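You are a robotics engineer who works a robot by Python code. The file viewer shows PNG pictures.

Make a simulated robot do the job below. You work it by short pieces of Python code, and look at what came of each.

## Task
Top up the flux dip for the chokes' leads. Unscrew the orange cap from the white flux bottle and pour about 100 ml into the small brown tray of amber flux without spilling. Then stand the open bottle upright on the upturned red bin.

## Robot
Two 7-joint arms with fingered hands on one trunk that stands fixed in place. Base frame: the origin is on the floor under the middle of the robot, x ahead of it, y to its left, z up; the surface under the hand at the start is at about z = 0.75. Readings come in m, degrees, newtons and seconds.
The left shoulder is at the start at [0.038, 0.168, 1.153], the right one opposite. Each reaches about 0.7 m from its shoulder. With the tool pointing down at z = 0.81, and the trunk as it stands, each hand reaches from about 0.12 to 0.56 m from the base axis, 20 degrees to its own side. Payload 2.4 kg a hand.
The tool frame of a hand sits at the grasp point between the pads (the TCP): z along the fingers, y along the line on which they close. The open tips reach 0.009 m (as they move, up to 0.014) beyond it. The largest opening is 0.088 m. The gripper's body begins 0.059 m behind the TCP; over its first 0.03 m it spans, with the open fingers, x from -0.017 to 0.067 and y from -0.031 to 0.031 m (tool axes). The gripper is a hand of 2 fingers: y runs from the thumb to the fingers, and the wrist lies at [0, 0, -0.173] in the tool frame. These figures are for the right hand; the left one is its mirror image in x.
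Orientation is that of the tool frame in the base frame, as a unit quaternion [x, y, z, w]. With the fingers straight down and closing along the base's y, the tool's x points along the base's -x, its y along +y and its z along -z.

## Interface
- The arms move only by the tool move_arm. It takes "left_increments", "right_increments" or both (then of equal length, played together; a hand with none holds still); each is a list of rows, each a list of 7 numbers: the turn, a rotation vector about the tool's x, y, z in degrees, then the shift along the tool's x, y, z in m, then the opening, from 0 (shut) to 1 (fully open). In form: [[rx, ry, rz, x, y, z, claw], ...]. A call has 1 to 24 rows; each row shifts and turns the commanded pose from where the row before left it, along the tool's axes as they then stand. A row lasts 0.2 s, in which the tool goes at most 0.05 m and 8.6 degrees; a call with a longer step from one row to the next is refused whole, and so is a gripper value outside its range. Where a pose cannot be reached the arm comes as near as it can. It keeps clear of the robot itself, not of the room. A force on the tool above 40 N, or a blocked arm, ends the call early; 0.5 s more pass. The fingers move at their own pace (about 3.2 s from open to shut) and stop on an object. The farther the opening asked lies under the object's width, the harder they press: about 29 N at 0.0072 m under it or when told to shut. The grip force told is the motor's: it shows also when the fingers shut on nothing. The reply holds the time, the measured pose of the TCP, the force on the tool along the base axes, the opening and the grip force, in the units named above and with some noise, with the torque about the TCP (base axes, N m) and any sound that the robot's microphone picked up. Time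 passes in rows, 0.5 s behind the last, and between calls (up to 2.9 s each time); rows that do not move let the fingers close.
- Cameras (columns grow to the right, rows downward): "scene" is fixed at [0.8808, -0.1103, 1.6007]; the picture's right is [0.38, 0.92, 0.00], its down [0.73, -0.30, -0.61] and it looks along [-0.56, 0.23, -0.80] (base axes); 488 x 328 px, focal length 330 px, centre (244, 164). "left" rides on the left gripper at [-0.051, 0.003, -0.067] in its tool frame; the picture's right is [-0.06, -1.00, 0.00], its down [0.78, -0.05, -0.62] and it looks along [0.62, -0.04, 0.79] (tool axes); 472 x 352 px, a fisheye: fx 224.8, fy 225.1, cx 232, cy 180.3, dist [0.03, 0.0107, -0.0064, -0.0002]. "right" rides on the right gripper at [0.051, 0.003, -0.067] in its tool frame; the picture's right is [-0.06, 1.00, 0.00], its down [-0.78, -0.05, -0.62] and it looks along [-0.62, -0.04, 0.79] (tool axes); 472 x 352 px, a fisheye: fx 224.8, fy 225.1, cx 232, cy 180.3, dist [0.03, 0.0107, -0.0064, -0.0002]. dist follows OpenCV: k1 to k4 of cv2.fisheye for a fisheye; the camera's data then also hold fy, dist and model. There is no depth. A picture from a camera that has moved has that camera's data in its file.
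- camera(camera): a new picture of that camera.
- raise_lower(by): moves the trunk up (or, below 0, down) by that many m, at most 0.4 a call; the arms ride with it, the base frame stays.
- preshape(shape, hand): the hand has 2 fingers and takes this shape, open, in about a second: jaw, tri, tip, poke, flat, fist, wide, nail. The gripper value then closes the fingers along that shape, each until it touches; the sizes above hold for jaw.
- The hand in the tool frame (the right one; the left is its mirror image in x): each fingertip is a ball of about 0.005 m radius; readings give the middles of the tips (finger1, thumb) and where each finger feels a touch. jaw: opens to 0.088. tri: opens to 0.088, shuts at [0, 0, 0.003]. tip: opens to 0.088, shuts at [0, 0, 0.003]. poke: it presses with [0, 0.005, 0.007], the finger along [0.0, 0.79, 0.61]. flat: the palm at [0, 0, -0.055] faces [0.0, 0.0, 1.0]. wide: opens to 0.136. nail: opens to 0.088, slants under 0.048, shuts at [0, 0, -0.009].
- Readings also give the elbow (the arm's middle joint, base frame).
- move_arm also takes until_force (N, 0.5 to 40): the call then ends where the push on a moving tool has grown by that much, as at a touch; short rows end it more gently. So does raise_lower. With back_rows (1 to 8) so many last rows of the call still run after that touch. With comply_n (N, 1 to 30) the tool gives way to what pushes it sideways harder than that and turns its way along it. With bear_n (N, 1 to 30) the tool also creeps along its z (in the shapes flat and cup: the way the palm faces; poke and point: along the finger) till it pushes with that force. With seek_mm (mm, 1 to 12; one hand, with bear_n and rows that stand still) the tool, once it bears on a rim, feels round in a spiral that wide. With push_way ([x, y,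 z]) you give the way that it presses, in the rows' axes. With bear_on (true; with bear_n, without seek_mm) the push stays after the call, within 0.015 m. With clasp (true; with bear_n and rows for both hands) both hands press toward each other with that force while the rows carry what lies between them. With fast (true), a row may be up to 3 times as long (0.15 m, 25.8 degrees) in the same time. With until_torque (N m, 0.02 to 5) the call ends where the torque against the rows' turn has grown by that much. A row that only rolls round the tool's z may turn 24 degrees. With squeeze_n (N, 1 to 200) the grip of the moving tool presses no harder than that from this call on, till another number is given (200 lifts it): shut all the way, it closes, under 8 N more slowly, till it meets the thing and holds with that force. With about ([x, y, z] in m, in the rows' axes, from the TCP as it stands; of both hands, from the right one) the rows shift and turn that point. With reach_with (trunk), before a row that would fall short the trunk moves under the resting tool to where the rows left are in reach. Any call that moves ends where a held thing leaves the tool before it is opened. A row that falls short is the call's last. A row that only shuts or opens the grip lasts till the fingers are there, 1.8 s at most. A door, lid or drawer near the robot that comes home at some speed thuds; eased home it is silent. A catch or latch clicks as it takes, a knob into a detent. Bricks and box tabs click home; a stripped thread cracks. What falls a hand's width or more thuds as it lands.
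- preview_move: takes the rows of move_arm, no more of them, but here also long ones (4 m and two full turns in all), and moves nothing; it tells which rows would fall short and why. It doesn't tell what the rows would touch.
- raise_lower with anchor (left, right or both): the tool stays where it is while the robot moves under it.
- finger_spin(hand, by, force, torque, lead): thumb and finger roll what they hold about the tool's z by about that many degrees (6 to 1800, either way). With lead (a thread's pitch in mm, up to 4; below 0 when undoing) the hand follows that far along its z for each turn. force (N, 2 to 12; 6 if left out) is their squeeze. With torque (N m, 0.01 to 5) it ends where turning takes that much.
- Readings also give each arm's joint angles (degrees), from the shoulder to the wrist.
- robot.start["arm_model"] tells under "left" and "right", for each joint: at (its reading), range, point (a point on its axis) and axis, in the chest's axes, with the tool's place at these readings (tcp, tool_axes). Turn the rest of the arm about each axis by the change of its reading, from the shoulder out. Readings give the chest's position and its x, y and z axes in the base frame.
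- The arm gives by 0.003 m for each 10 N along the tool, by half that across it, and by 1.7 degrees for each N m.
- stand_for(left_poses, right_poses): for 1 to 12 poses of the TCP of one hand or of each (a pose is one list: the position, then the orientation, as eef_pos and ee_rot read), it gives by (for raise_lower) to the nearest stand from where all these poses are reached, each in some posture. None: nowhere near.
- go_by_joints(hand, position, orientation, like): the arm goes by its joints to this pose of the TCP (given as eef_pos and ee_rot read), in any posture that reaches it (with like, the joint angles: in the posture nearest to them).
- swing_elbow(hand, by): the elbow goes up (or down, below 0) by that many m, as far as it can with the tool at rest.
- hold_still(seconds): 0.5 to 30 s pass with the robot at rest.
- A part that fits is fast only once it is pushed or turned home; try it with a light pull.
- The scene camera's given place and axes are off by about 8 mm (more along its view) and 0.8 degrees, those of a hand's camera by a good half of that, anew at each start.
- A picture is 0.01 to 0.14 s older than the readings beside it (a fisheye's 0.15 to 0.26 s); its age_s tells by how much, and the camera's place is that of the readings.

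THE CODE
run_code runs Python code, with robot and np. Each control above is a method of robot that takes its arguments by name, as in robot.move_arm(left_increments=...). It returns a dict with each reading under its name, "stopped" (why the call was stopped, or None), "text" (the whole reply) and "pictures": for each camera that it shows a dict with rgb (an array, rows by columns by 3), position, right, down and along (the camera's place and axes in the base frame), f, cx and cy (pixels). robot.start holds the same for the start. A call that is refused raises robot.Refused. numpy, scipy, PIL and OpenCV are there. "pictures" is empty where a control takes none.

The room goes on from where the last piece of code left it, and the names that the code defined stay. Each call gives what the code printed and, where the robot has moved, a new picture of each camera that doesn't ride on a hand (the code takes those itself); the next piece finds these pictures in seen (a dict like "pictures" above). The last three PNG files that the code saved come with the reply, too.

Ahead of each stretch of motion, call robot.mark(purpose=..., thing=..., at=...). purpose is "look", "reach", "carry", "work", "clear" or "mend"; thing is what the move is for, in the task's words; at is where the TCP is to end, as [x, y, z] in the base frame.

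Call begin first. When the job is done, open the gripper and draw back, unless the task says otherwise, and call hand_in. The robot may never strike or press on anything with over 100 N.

Request:
begin()

```text
The code runs in /workdir/runs/start0.
time: 0.0
left_eef_pos: [0.32, 0.27, 1.1892]
left_ee_rot: [0.0, 1.0, 0.0, -0.001]
left_wrist_force: [0.1, 0.5, 0.6]
left_wrist_torque: [-0.02, 0.01, -0.02]
left_width: 0.0878
left_grasp_force: 0.0
left_shape: jaw
left_fingertips: [[0.0004, 0.0484, 0.0033], [0.0003, -0.0494, 0.0039]]
left_joint angles: [139.3, 65.4, -99.8, 104.0, 117.1, -115.3, 133.2]
left_elbow: [0.136, 0.402, 1.2454]
right_eef_pos: [0.3551, -0.0366, 1.1259]
right_ee_rot: [0.001, 1.0, -0.001, 0.0]
right_wrist_force: [0.2, -0.7, -0.7]
right_wrist_torque: [-0.01, 0.04, 0.02]
right_width: 0.0881
right_grasp_force: 0.0
right_shape: jaw
right_fingertips: [[0.0003, 0.0498, 0.0046], [0.0005, -0.0488, 0.0021]]
right_joint angles: [99.4, 23.9, -65.1, 102.0, 101.1, -115.2, -8.4]
right_elbow: [0.2927, -0.256, 1.1875]
trunk travel left (down, up): [-0.382, 0.467]
chest position: [0.0203, -0.0003, 1.154]
chest axes: [[0.9972, -0.0003, -0.0743], [0.0002, 1.0, -0.001], [0.0743, 0.001, 0.9972]]
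at 0 s; pictures: scene
```

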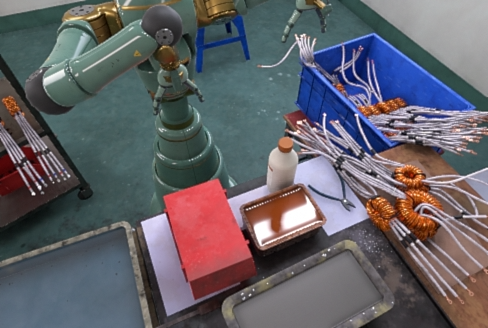

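```python
from PIL import Image
import cv2, json
print({k:(v if k not in('pictures','text') else None) for k,v in robot.start.items()})
P={}
for c in ['scene','left','right']:
    r=robot.camera(camera=c)
    p=r['pictures'][c]; P[c]=p
    print(c,{k:v for k,v in p.items() if k!='rgb'})
    im=Image.fromarray(p['rgb']); im.resize((im.width*3,im.height*3),Image.LANCZOS).save(c+'.png')
```

```text
{'stopped': None, 'text': None, 'time': 0.0, 'left_eef_pos': [0.32, 0.27, 1.1892], 'left_ee_rot': [0.0, 1.0, 0.0, -0.001], 'left_wrist_force': [0.1, 0.5, 0.6], 'left_wrist_torque': [-0.02, 0.01, -0.02], 'left_width': 0.0878, 'left_grasp_force': 0.0, 'left_shape': 'jaw', 'left_fingertips': [[0.0004, 0.0484, 0.0033], [0.0003, -0.0494, 0.0039]], 'left_joint angles': [139.3, 65.4, -99.8, 104.0, 117.1, -115.3, 133.2], 'left_elbow': [0.136, 0.402, 1.2454], 'right_eef_pos': [0.3551, -0.0366, 1.1259], 'right_ee_rot': [0.001, 1.0, -0.001, 0.0], 'right_wrist_force': [0.2, -0.7, -0.7], 'right_wrist_torque': [-0.01, 0.04, 0.02], 'right_width': 0.0881, 'right_grasp_force': 0.0, 'right_shape': 'jaw', 'right_fingertips': [[0.0003, 0.0498, 0.0046], [0.0005, -0.0488, 0.0021]], 'right_joint angles': [99.4, 23.9, -65.1, 102.0, 101.1, -115.2, -8.4], 'right_elbow': [0.2927, -0.256, 1.1875], 'trunk travel left (down, up)': [-0.382, 0.467], 'chest position': [0.0203, -0.0003, 1.154], 'chest axes': [[0.9972, -0.0003, -0.0743], [0.0002, 1.0, -0.001], [0.0743, 0.001, 0.9972]], 'pictures': None, 'arm_model': {'left': {'at': [139.33, 65.39, -99.8, 104.02, 117.06, -115.35, 133.19], 'range': [[-66.0, 170.0], [-23.0, 147.0], [-147.0, 147.0], [2.0, 144.0], [-164.0, 164.0], [-115.0, 115.0], [-172.0, 172.0]], 'point': [[0.0161, 0.1026, 0.0003], [0.0161, 0.1667, 0.0004], [0.038, 0.2404, 0.0261], [0.1087, 0.4011,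 0.1019], [0.1705, 0.3732, 0.1523], [0.2765, 0.2682, 0.2332], [0.2807, 0.2682, 0.1783]], 'axis': [[0.0001, -1.0, -0.001], [-0.7607, -0.0007, 0.6491], [-0.2703, -0.9088, -0.3177], [0.6491, 0.0717, -0.7573], [-0.6244, 0.6188, -0.4766], [-0.6822, -0.7292, -0.0532], [-0.0765, -0.0011, 0.9971]], 'slides': [False, False, False, False, False, False, False], 'tcp': [0.2898, 0.2684, 0.0606], 'tool_axes': [[-0.9971, -0.0002, -0.0765], [-0.0003, 1.0, 0.0011], [0.0765, 0.0011, -0.9971]]}, 'right': {'at': [99.4, 23.92, -65.11, 102.04, 101.14, -115.2, -8.36], 'range': [[-66.0, 170.0], [-23.0, 147.0], [-147.0, 147.0], [2.0, 144.0], [-164.0, 164.0], [-115.0, 115.0], [-172.0, 172.0]], 'point': [[0.0161, -0.1049, 0.0001], [0.0161, -0.169, 0.0], [0.0893, -0.2019, 0.0123], [0.2679, -0.2559, 0.0542], [0.3016, -0.1905, 0.0958], [0.3183, -0.0386, 0.1696], [0.3225, -0.0386, 0.1147]], 'axis': [[0.0001, -1.0, -0.001], [0.1666, 0.001, -0.986], [0.9013, -0.4056, 0.1519], [-0.3194, -0.3856, 0.8656], [0.0981, 0.8951, 0.4349], [0.9865, -0.1451, 0.0761], [0.077, 0.0004, -0.997]], 'slides': [False, False, False, False, False, False, False], 'tcp': [0.3316, -0.0385, -0.003], 'tool_axes': [[-0.997, -0.0002, -0.077], [-0.0003, 1.0, 0.0004], [0.077, 0.0004, -0.997]]}}}
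scene {'position': array([ 0.8808, -0.1103,  1.6007]), 'right': array([0.3826, 0.9239, 0.    ]), 'down': array([ 0.735 , -0.3044, -0.606 ]), 'along': array([-0.5598,  0.2319, -0.7955]), 'f': 329.9, 'cx': 244.0, 'cy': 164.0, 'age_s': 0.028}
left {'position': array([0.369 , 0.2734, 1.2578]), 'right': array([ 6.050e-02, -9.982e-01,  5.000e-04]), 'down': array([-0.7822, -0.0471,  0.6212]), 'along': array([-0.6201, -0.038 , -0.7836]), 'f': 224.8, 'cx': 232.0, 'cy': 180.3, 'fy': 225.1, 'dist': array([ 0.03  ,  0.0107, -0.0064, -0.0002]), 'model': 'fisheye', 'age_s': 0.231}
right {'position': array([ 0.3047, -0.0329,  1.1919]), 'right': array([ 0.0616,  0.9981, -0.0019]), 'down': array([ 0.7853, -0.0472,  0.6173]), 'along': array([ 0.6161, -0.0395, -0.7867]), 'f': 224.8, 'cx': 232.0, 'cy': 180.3, 'fy': 225.1, 'dist': array([ 0.03  ,  0.0107, -0.0064, -0.0002]), 'model': 'fisheye', 'age_s': 0.195}
at 0 s; pictures: scene.png, left.png, right.png
```

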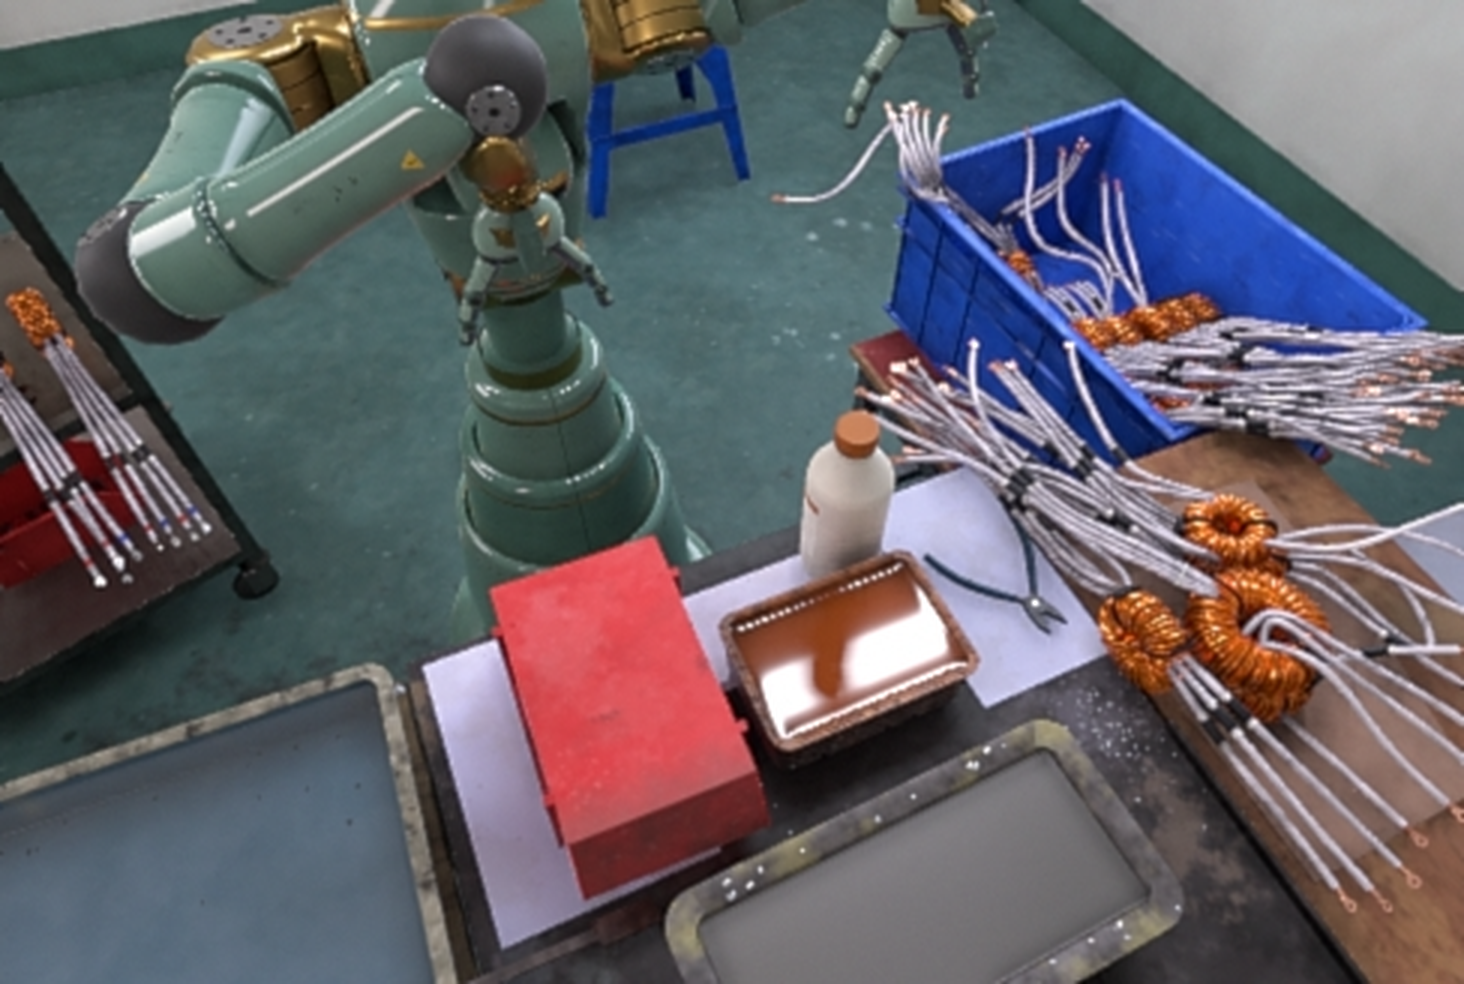

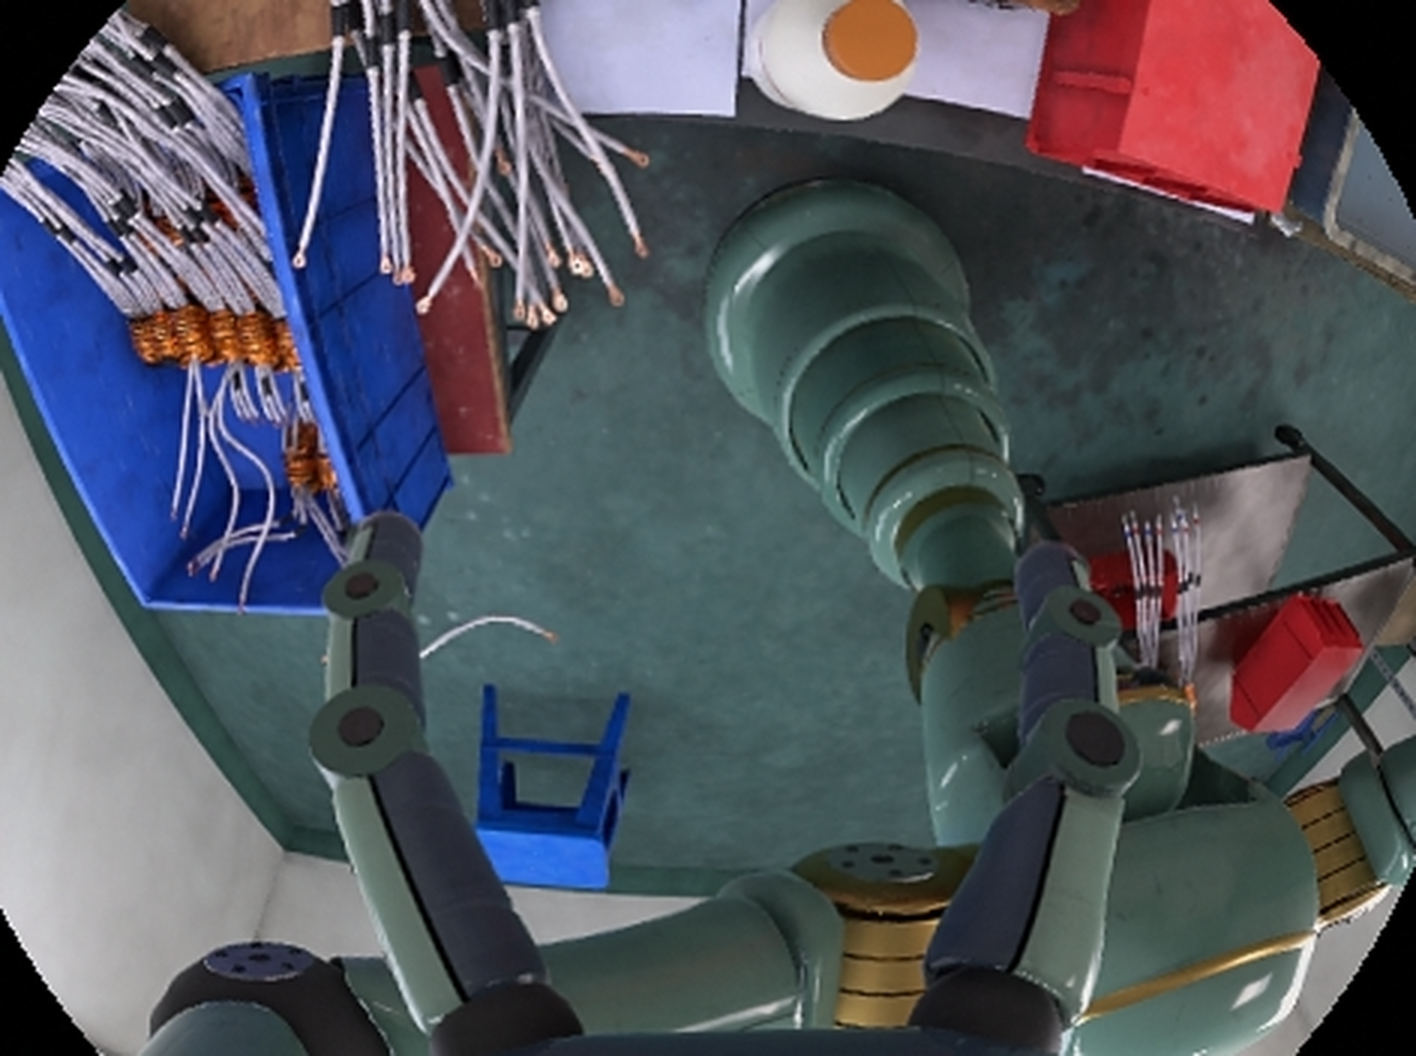

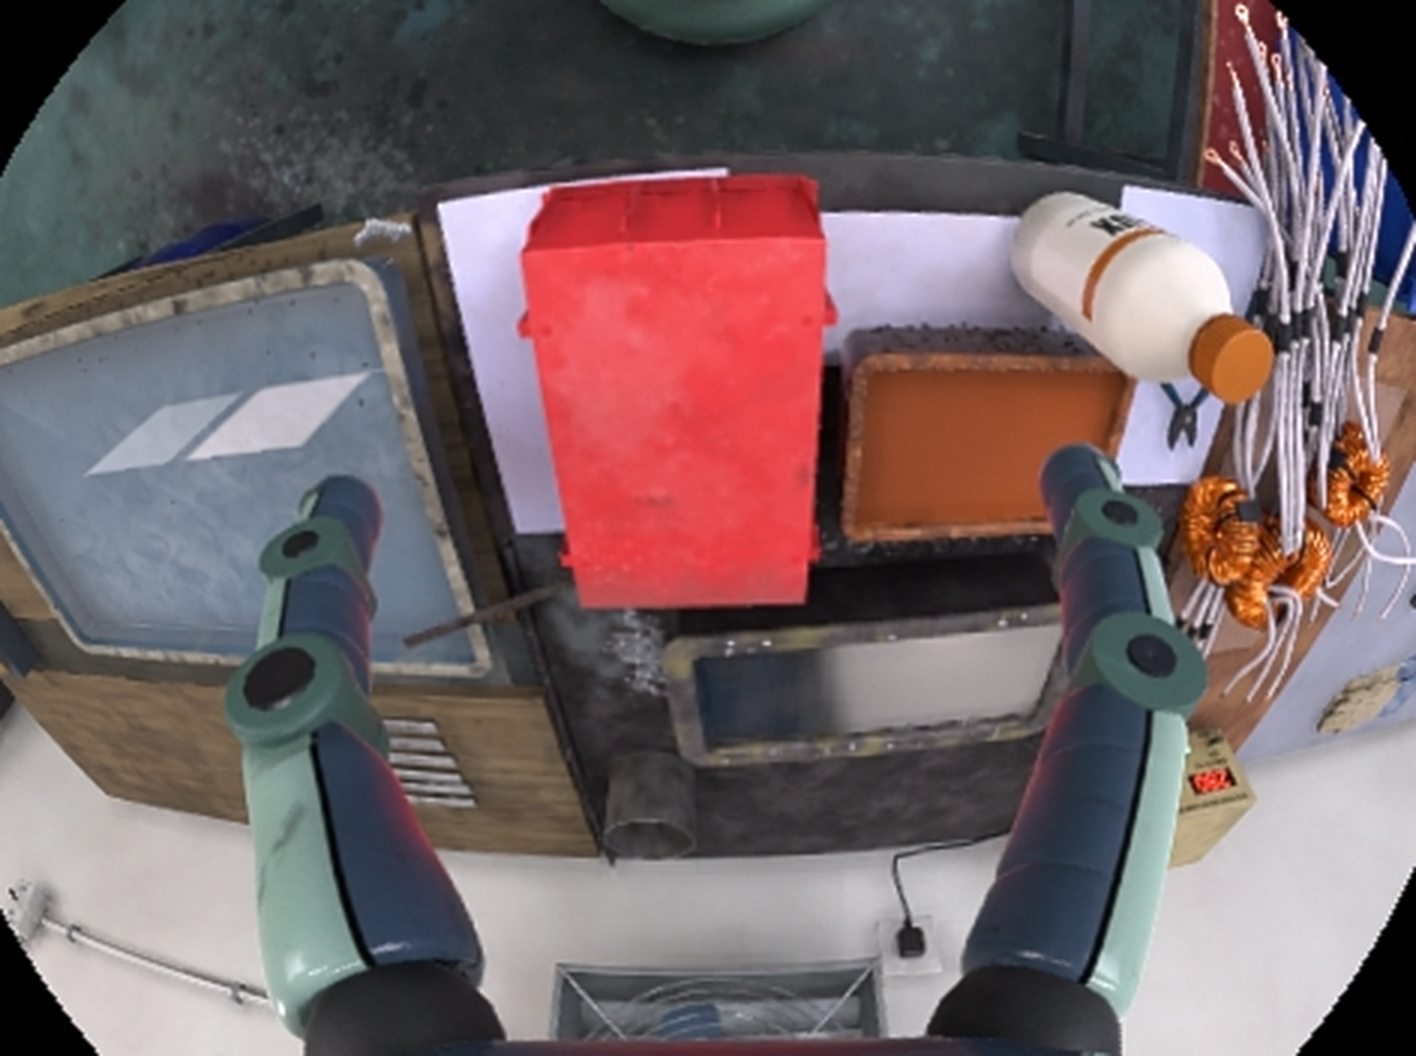

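```python
from scipy.spatial.transform import Rotation as Rot, Slerp
from scipy.optimize import least_squares
from PIL import ImageDraw
def Rcam(p): return np.array([p['right'],p['down'],p['along']]).T
def ray(p,u,v):
    if p.get('model')=='fisheye':
        K=np.array([[p['f'],0,p['cx']],[0,p['fy'],p['cy']],[0,0,1.]])
        x=(u-p['cx'])/p['f']; y=(v-p['cy'])/p['fy']; td=np.hypot(x,y); k=p['dist']; t=td
        for i in range(20): t=td/(1+k[0]*t**2+k[1]*t**4+k[2]*t**6+k[3]*t**8)
        d=np.array([np.sin(t)*x/td,np.sin(t)*y/td,np.cos(t)])
    else:
        d=np.array([(u-p['cx'])/p['f'],(v-p['cy'])/p['f'],1.]); d/=np.linalg.norm(d)
    return np.array(p['position']),Rcam(p)@d
def proj(p,X):
    X=np.atleast_2d(X); c=(X-p['position'])@Rcam(p)
    if p.get('model')=='fisheye':
        r=np.hypot(c[:,0],c[:,1]); t=np.arctan2(r,c[:,2]); k=p['dist']; td=t*(1+k[0]*t**2+k[1]*t**4+k[2]*t**6+k[3]*t**8)
        return np.c_[p['cx']+p['f']*td*c[:,0]/r,p['cy']+p['fy']*td*c[:,1]/r]
    return np.c_[p['cx']+p['f']*c[:,0]/c[:,2],p['cy']+p['f']*c[:,1]/c[:,2]]
def onz(p,u,v,z):
    o,d=ray(p,u,v); return o+d*(z-o[2])/d[2]
def tri(obs):
    A=np.zeros((3,3));b=np.zeros(3)
    for p,u,v in obs:
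        o,d=ray(p,u,v); M=np.eye(3)-np.outer(d,d);A+=M;b+=M@o
    X=np.linalg.solve(A,b)
    return X,[round(float(np.linalg.norm(np.cross(X-ray(p,u,v)[0],ray(p,u,v)[1]))),4) for p,u,v in obs]
def crop(p,box,s,name,pts=None,grid=10):
    x0,y0,x1,y1=box
    im=Image.fromarray(p['rgb']).crop(box).resize(((x1-x0)*s,(y1-y0)*s),Image.BICUBIC)
    d=ImageDraw.Draw(im)
    if grid:
        for x in range((x0//grid+1)*grid,x1,grid):
            X=(x-x0+.5)*s; d.line([(X,0),(X,8)],fill=(255,255,0)); d.text((X-8,9),str(x),fill=(255,255,0))
            for y in range((y0//grid+1)*grid,y1,grid):
                Y=(y-y0+.5)*s; d.point([(X,Y),(X+1,Y),(X,Y+1),(X+1,Y+1)],fill=(0,255,0))
        for y in range((y0//grid+1)*grid,y1,grid):
            Y=(y-y0+.5)*s; d.line([(0,Y),(8,Y)],fill=(255,255,0)); d.text((10,Y-5),str(y),fill=(255,255,0))
    if pts is not None:
        for u,v in pts:
            X=(u-x0+.5)*s;Y=(v-y0+.5)*s; d.ellipse([X-1,Y-1,X+1,Y+1],fill=(0,255,255))
    im.save(name)
crop(P['scene'],(230,125,340,265),8,'a.png')
crop(P['right'],(270,50,440,195),7,'b.png')
crop(P['left'],(220,0,360,60),8,'c.png')
```

```text
at 0 s; pictures: a.png, b.png, c.png
```

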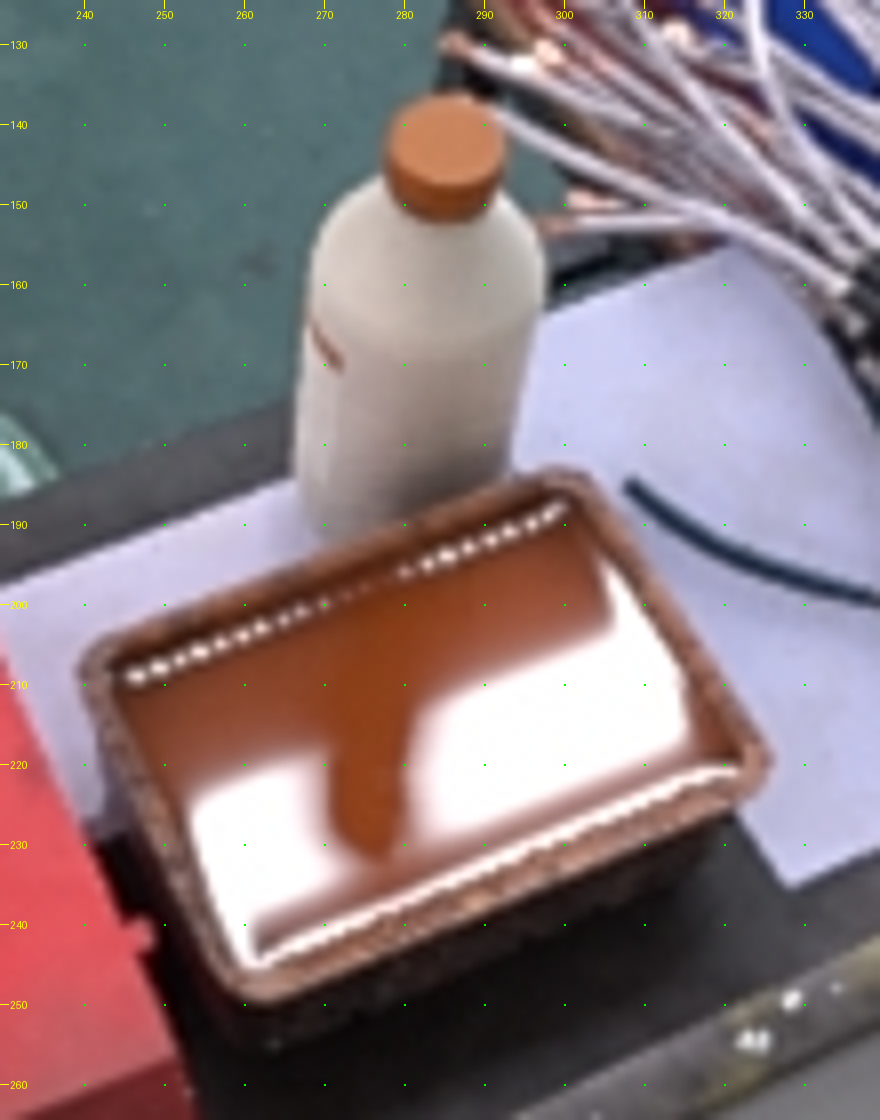

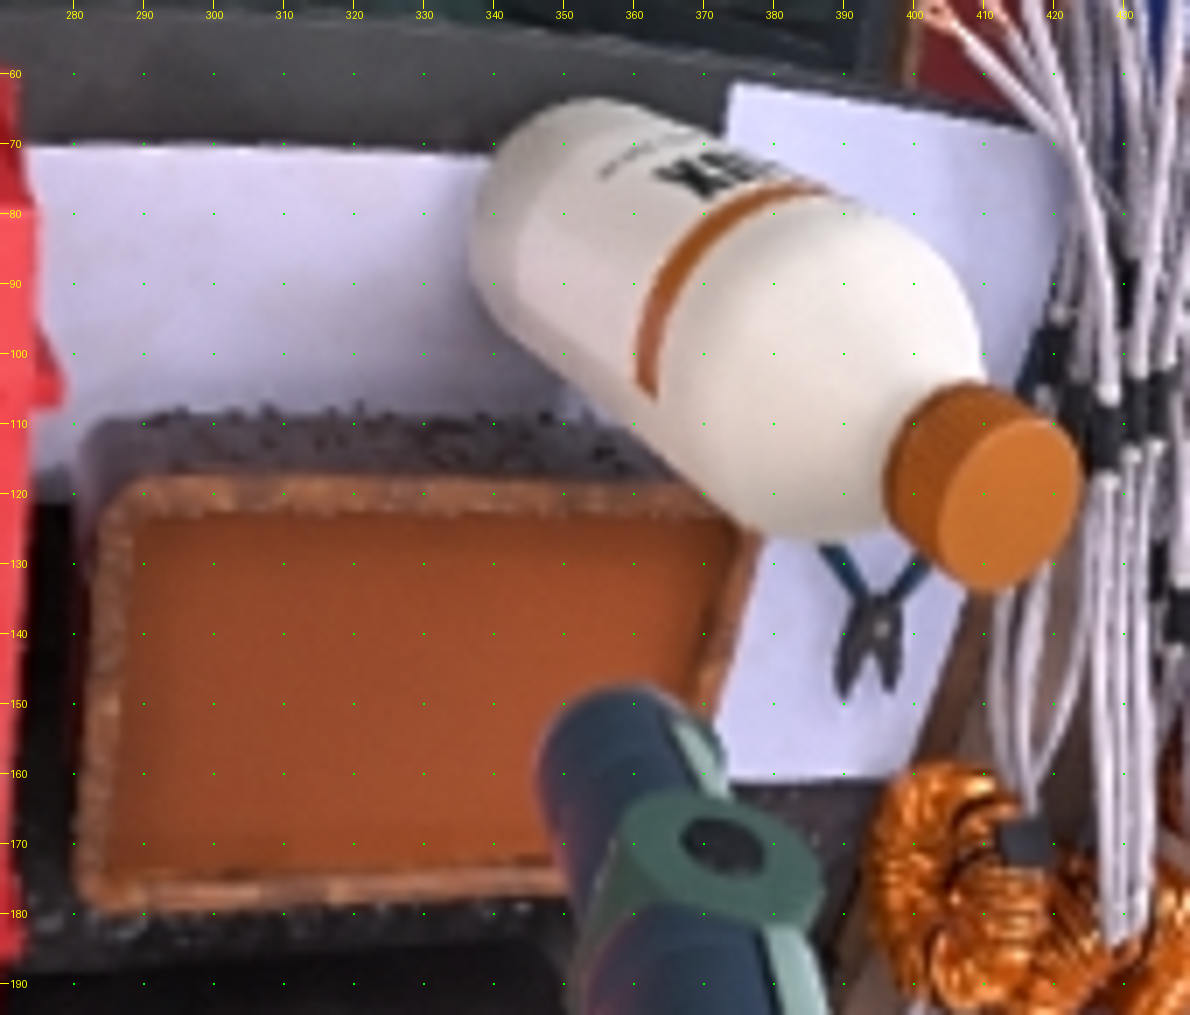

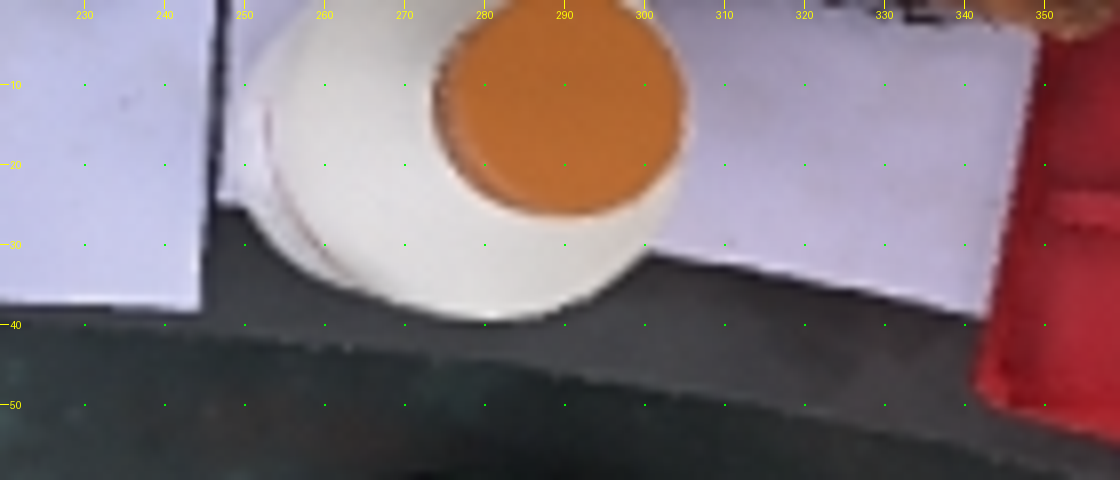

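```python
S,L,Rr=P['scene'],P['left'],P['right']
np.set_printoptions(precision=4,suppress=True)
print('cap',tri([(S,285.3,142.0),(Rr,413.3,121.5),(L,290.5,12.5)]))
print('cap hands',tri([(Rr,413.3,121.5),(L,290.5,12.5)]))
print('tray nr',tri([(S,240,206),(Rr,285,119)]))
print('tray fr',tri([(S,260,250),(Rr,281,179)]))
for nm,a,b in [('bin nr',(490/3,590/3),(523/3,252/3)),('bin nl',(655/3,535/3),(825/3,238/3)),('bin fr',(567/3,845/3),(580/3,607/3)),('bin fl',(756/3,768/3),(806/3,602/3))]:
    print(nm,tri([(S,a[0]-.33,a[1]-.33),(Rr,b[0]-.33,b[1]-.33)]))
print('paper corner',tri([(Rr,374,61.3),(L,244.5,38.3)]))
print('paper corner2',tri([(S,423/3,665/3),(Rr,438/3,203/3)]))
print('paper corner3',tri([(S,503/3,946/3),(Rr,516/3,533/3)]))
crop(S,(130,160,270,325),6,'a.png')
crop(Rr,(135,45,290,215),6,'b.png')
crop(L,(320,0,460,90),7,'c.png')
```

```text
cap (array([0.3999, 0.2038, 0.9569]), [0.0021, 0.0028, 0.0041])
cap hands (array([0.3986, 0.2031, 0.9598]), [0.0031, 0.0031])
tray nr (array([0.4613, 0.0514, 0.8232]), [0.0004, 0.0004])
tray fr (array([0.5958, 0.0511, 0.8236]), [0.0005, 0.0005])
bin nr (array([ 0.3768, -0.1285,  0.858 ]), [0.0034, 0.0034])
bin nl (array([0.3794, 0.0223, 0.8641]), [0.0014, 0.0014])
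bin fr (array([ 0.6156, -0.1331,  0.8609]), [0.0002, 0.0002])
bin fl (array([0.6161, 0.0195, 0.8648]), [0.0009, 0.0009])
paper corner (array([0.3508, 0.2458, 0.7693]), [0.0034, 0.0034])
paper corner2 (array([ 0.3597, -0.2116,  0.7453]), [0.0031, 0.0031])
paper corner3 (array([ 0.6339, -0.2067,  0.749 ]), [0.0001, 0.0001])
at 0 s; pictures: a.png, b.png, c.png
```

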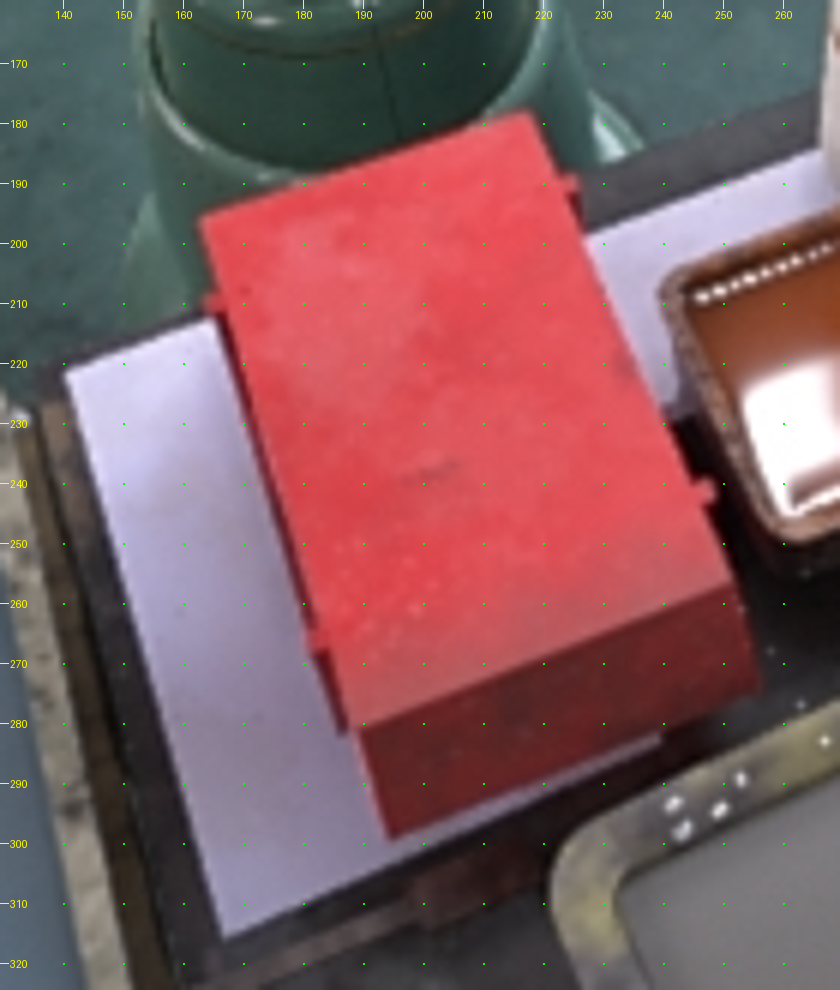

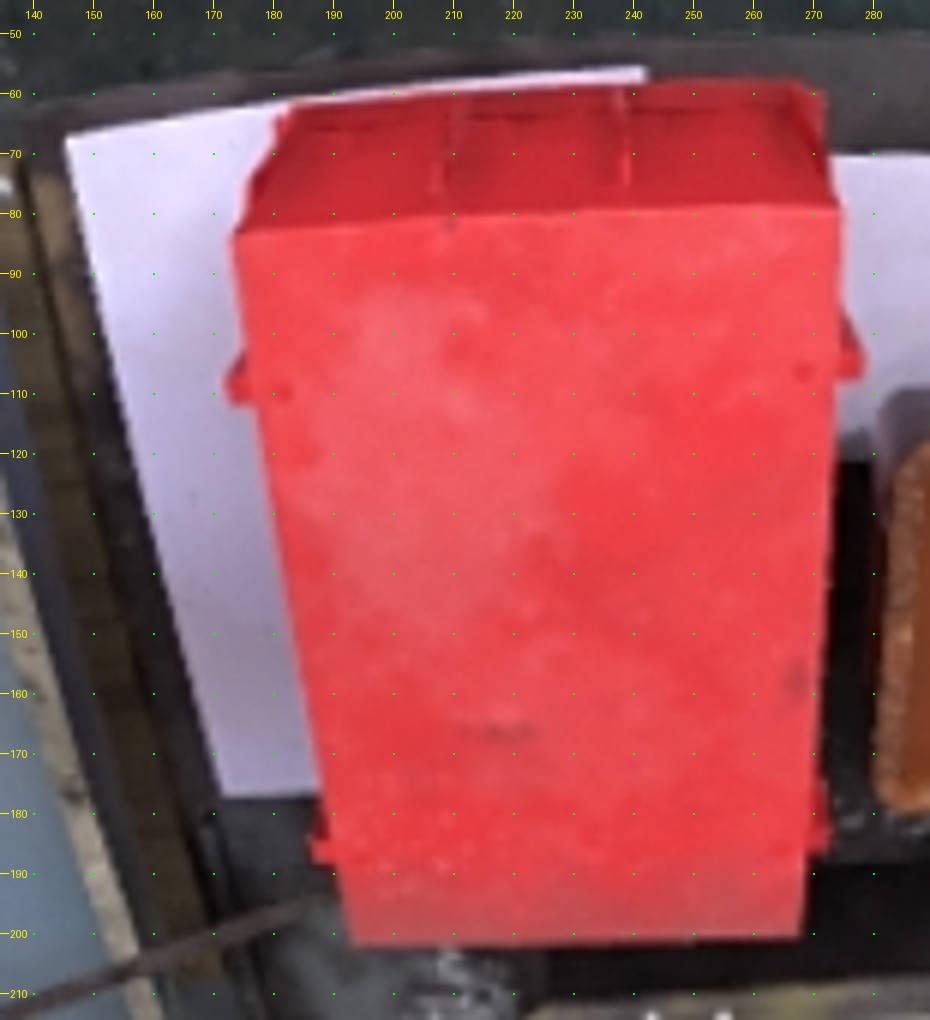

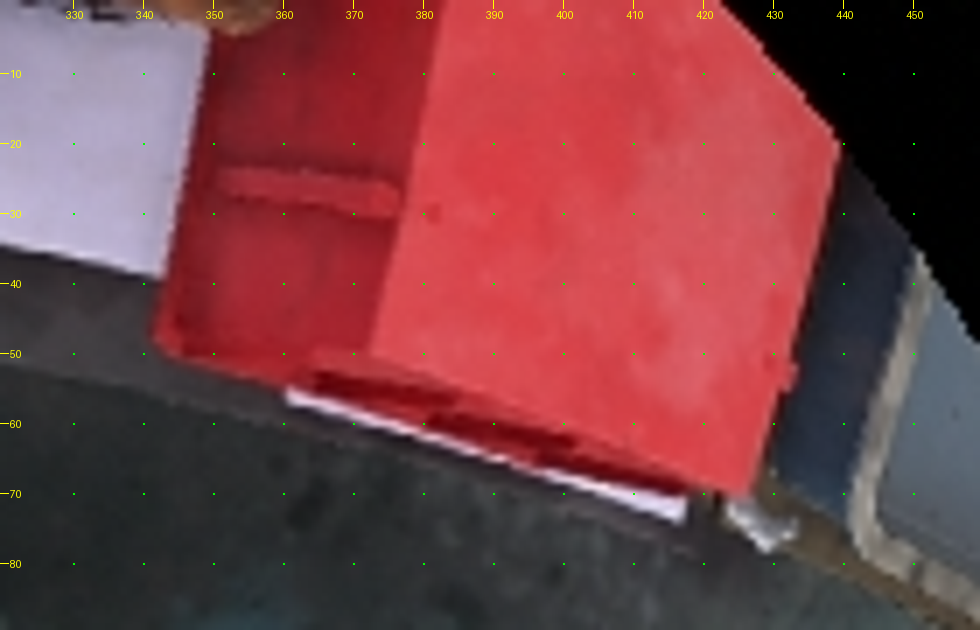

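```python
obs={'cap':{'S':(285.3,142.0),'R':(413.3,121.5),'L':(290.5,12.5)},
'bnr':{'S':(162.7,195.7),'R':(173.3,83.3),'L':(426.5,70.3)},
'bnl':{'S':(217.5,177.7),'R':(274.5,78.8),'L':(372.3,50)},
'bfr':{'S':(188.8,281),'R':(193,202)},
'bfl':{'S':(251.3,256),'R':(268,200.5)},
'pa':{'S':(140.3,221.5),'R':(145.3,67.3)},
'pb':{'S':(166.5,316),'R':(171.3,177.2)},
'pc':{'R':(242,55.5),'L':(360,57)},
'pd':{'R':(374,61.3),'L':(244.5,38.3)},
'tnr':{'S':(240,206),'R':(285,119)},
'tfr':{'S':(260,250),'R':(281,179)},
}
cams={'S':S,'R':Rr,'L':L}
def adj(p,x):
    q=dict(p); R0=Rcam(p); R1=R0@Rot.from_rotvec(x[3:]).as_matrix()
    q['position']=p['position']+R0@x[:3]; q['right'],q['down'],q['along']=R1.T; return q
names=list(obs)
X0=np.array([tri([(cams[c],*uv) for c,uv in obs[n].items()])[0] for n in names])
def res(x,off=0.0):
    cs={c:adj(cams[c],x[6*i:6*i+6]) for i,c in enumerate('SRL')}
    X=x[18:].reshape(-1,3); r=[]
    for n,Xi in zip(names,X):
        for c,uv in obs[n].items(): r+=list((proj(cs[c],Xi)[0]-np.array(uv)-off)/(1.2 if n[0]=='t' else .5))
        if n[0]=='p': r.append((Xi[2]-.751)/.002)
        if n[0]=='b': r.append((Xi[2]-X[1,2])/.001)
    r+=list(x[:3]/[.005,.005,.009])+list(x[3:6]/np.radians(.5))
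    for i in(6,12): r+=list(x[i:i+3]/.003)+list(x[i+3:i+6]/np.radians(.35))
    return np.array(r)
for off in (0,0.5):
    s=least_squares(res,np.r_[np.zeros(18),X0.ravel()],args=(off,))
    print(off,s.cost); print(s.x[:18].reshape(3,6))
    for n,X in zip(names,s.x[18:].reshape(-1,3)): print(n,X)
CA={c:s.x[6*i:6*i+6] for i,c in enumerate(['scene','right','left'])}
def fix(p,c):
    q=adj(p,CA[c]); q['cx']=p['cx']-.5; q['cy']=p['cy']-.5; return q
S2,R2,L2=fix(S,'scene'),fix(Rr,'right'),fix(L,'left')
cap=s.x[18:21]
def circ(c,r,z,n=40):
    a=np.linspace(0,2*np.pi,n,endpoint=False); return np.c_[c[0]+r*np.cos(a),c[1]+r*np.sin(a),np.full(n,z)]
pts=np.vstack([circ(cap,.019,cap[2]),circ(cap,.019,cap[2]-.02),circ(cap,.04,.751),circ(cap,.04,.89)])
crop(S2,(250,125,320,205),10,'a.png',proj(S2,pts))
crop(R2,(325,50,440,145),8,'b.png',proj(R2,pts))
crop(L2,(235,0,320,60),10,'c.png',proj(L2,pts))
for uv in [(239,206),(301,181.5),(327,221),(260,251)]: print(onz(S2,*uv,.823))
```

```text
0 7.149705118749286
[[-0.0022 -0.0006  0.007  -0.0003  0.0028  0.0064]
 [-0.0014 -0.0011 -0.0002  0.0037 -0.0014 -0.0112]
 [-0.0017 -0.0011 -0.002   0.004  -0.0026 -0.0007]]
cap [0.3995 0.2048 0.9524]
bnr [ 0.3743 -0.1287  0.8625]
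bnl [0.3762 0.0205 0.8624]
bfr [ 0.6114 -0.1329  0.8625]
bfl [0.6132 0.0178 0.8627]
pa [ 0.3572 -0.2125  0.7509]
pb [ 0.6296 -0.2092  0.7505]
pc [ 0.3535 -0.0225  0.7507]
pd [0.3506 0.2493 0.752 ]
tnr [0.4585 0.0496 0.8202]
tfr [0.5925 0.05   0.8212]
0.5 8.014615844192537
[[-0.0024 -0.0009  0.0065  0.0008  0.0016  0.006 ]
 [-0.0019 -0.0014 -0.0002  0.0049 -0.0024 -0.0117]
 [-0.0022 -0.0016 -0.0019  0.0052 -0.0035 -0.0016]]
cap [0.3996 0.205  0.9523]
bnr [ 0.3745 -0.1288  0.8624]
bnl [0.3763 0.0205 0.8623]
bfr [ 0.6117 -0.1328  0.8624]
bfl [0.6134 0.018  0.8626]
pa [ 0.3576 -0.2126  0.7508]
pb [ 0.63   -0.2091  0.7505]
pc [ 0.3536 -0.0225  0.7508]
pd [0.3506 0.2494 0.7521]
tnr [0.4586 0.0497 0.82  ]
tfr [0.5927 0.0501 0.8212]
[0.4589 0.0497 0.823 ]
[0.4537 0.2414 0.823 ]
[0.5892 0.2435 0.823 ]
[0.5958 0.0491 0.823 ]
at 0 s; pictures: a.png, b.png, c.png
```

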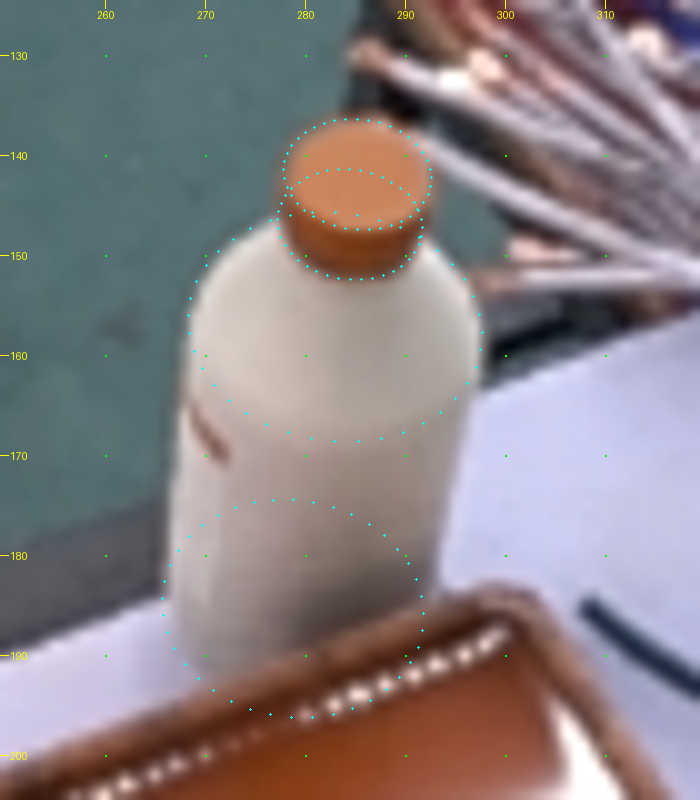

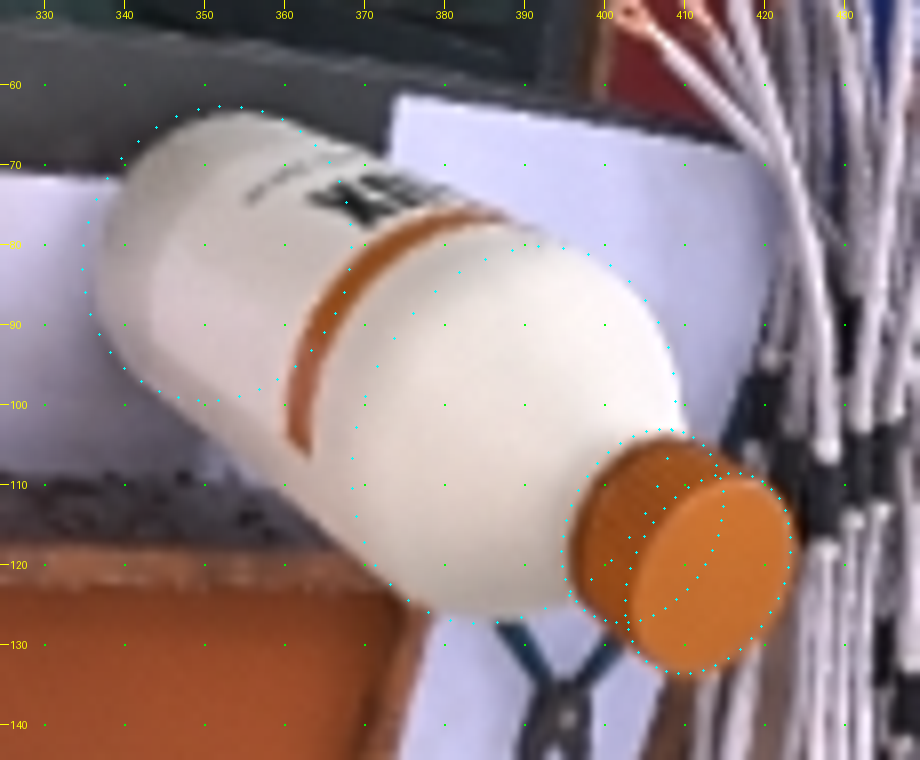

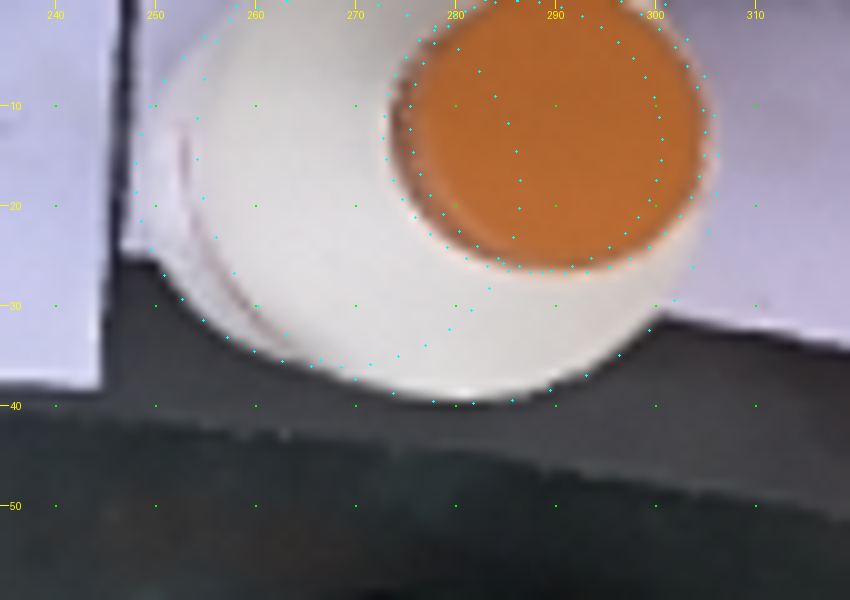

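```python
crop(S2,(275,100,460,260),6,'a.png')
crop(L2,(90,0,260,120),6,'b.png')
crop(R2,(360,0,472,220),5,'c.png')
print('wire tip',tri([(S2,297,152.5),(L2,213,53),(R2,403,52)]))
print('wire tip',tri([(S2,286,130),(L2,213,53),(R2,403,52)]))
print('wire tip',tri([(S2,286,130),(L2,213,83)]))
for uv in [(308,185),(338,170),(352,208),(328.3,235.5),(322,155)]: print(uv,onz(S2,*uv,.755))
print('choke',tri([(S2,380,210),(R2,406,175)]))
print('choke',tri([(S2,409,175),(R2,452,163)]))
def Rdown(yaw): return Rot.from_euler('z',yaw,degrees=True)*Rot.from_quat([0,1,0,0])
def Rside(hand,yaw,pitch=0):
    x=np.array([0,0,1.]) if hand=='right' else np.array([0,0,-1.]); z=np.array([1.,0,0])
    return Rot.from_euler('z',yaw,degrees=True)*Rot.from_euler('y',pitch,degrees=True)*Rot.from_matrix(np.c_[x,np.cross(z,x),z])
print(robot.stand_for(right_poses=[[.3996,.205,.942]+list(Rdown(0).as_quat())])['text'])
print(robot.stand_for(right_poses=[[.3996,.205,.83]+list(Rside('right',45).as_quat())],left_poses=[[.3996,.205,.942]+list(Rdown(0).as_quat())])['text'])
```

```text
wire tip (array([0.3173, 0.3116, 0.7658]), [0.0008, 0.0013, 0.0011])
wire tip (array([0.3092, 0.2821, 0.8409]), [0.0279, 0.0293, 0.0255])
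wire tip (array([0.2583, 0.3022, 0.8153]), [0.0061, 0.0061])
(308, 185) [0.4363 0.2858 0.755 ]
(338, 170) [0.4235 0.4012 0.755 ]
(352, 208) [0.5561 0.3637 0.755 ]
(328.3, 235.5) [0.6035 0.2545 0.755 ]
(322, 155) [0.3512 0.3864 0.755 ]
choke (array([0.61  , 0.4019, 0.8021]), [0.0018, 0.0018])
choke (array([0.5556, 0.5351, 0.8271]), [0.0009, 0.0009])
by: None
by: -0.2
at 0 s; pictures: scene, a.png, b.png, c.png
```

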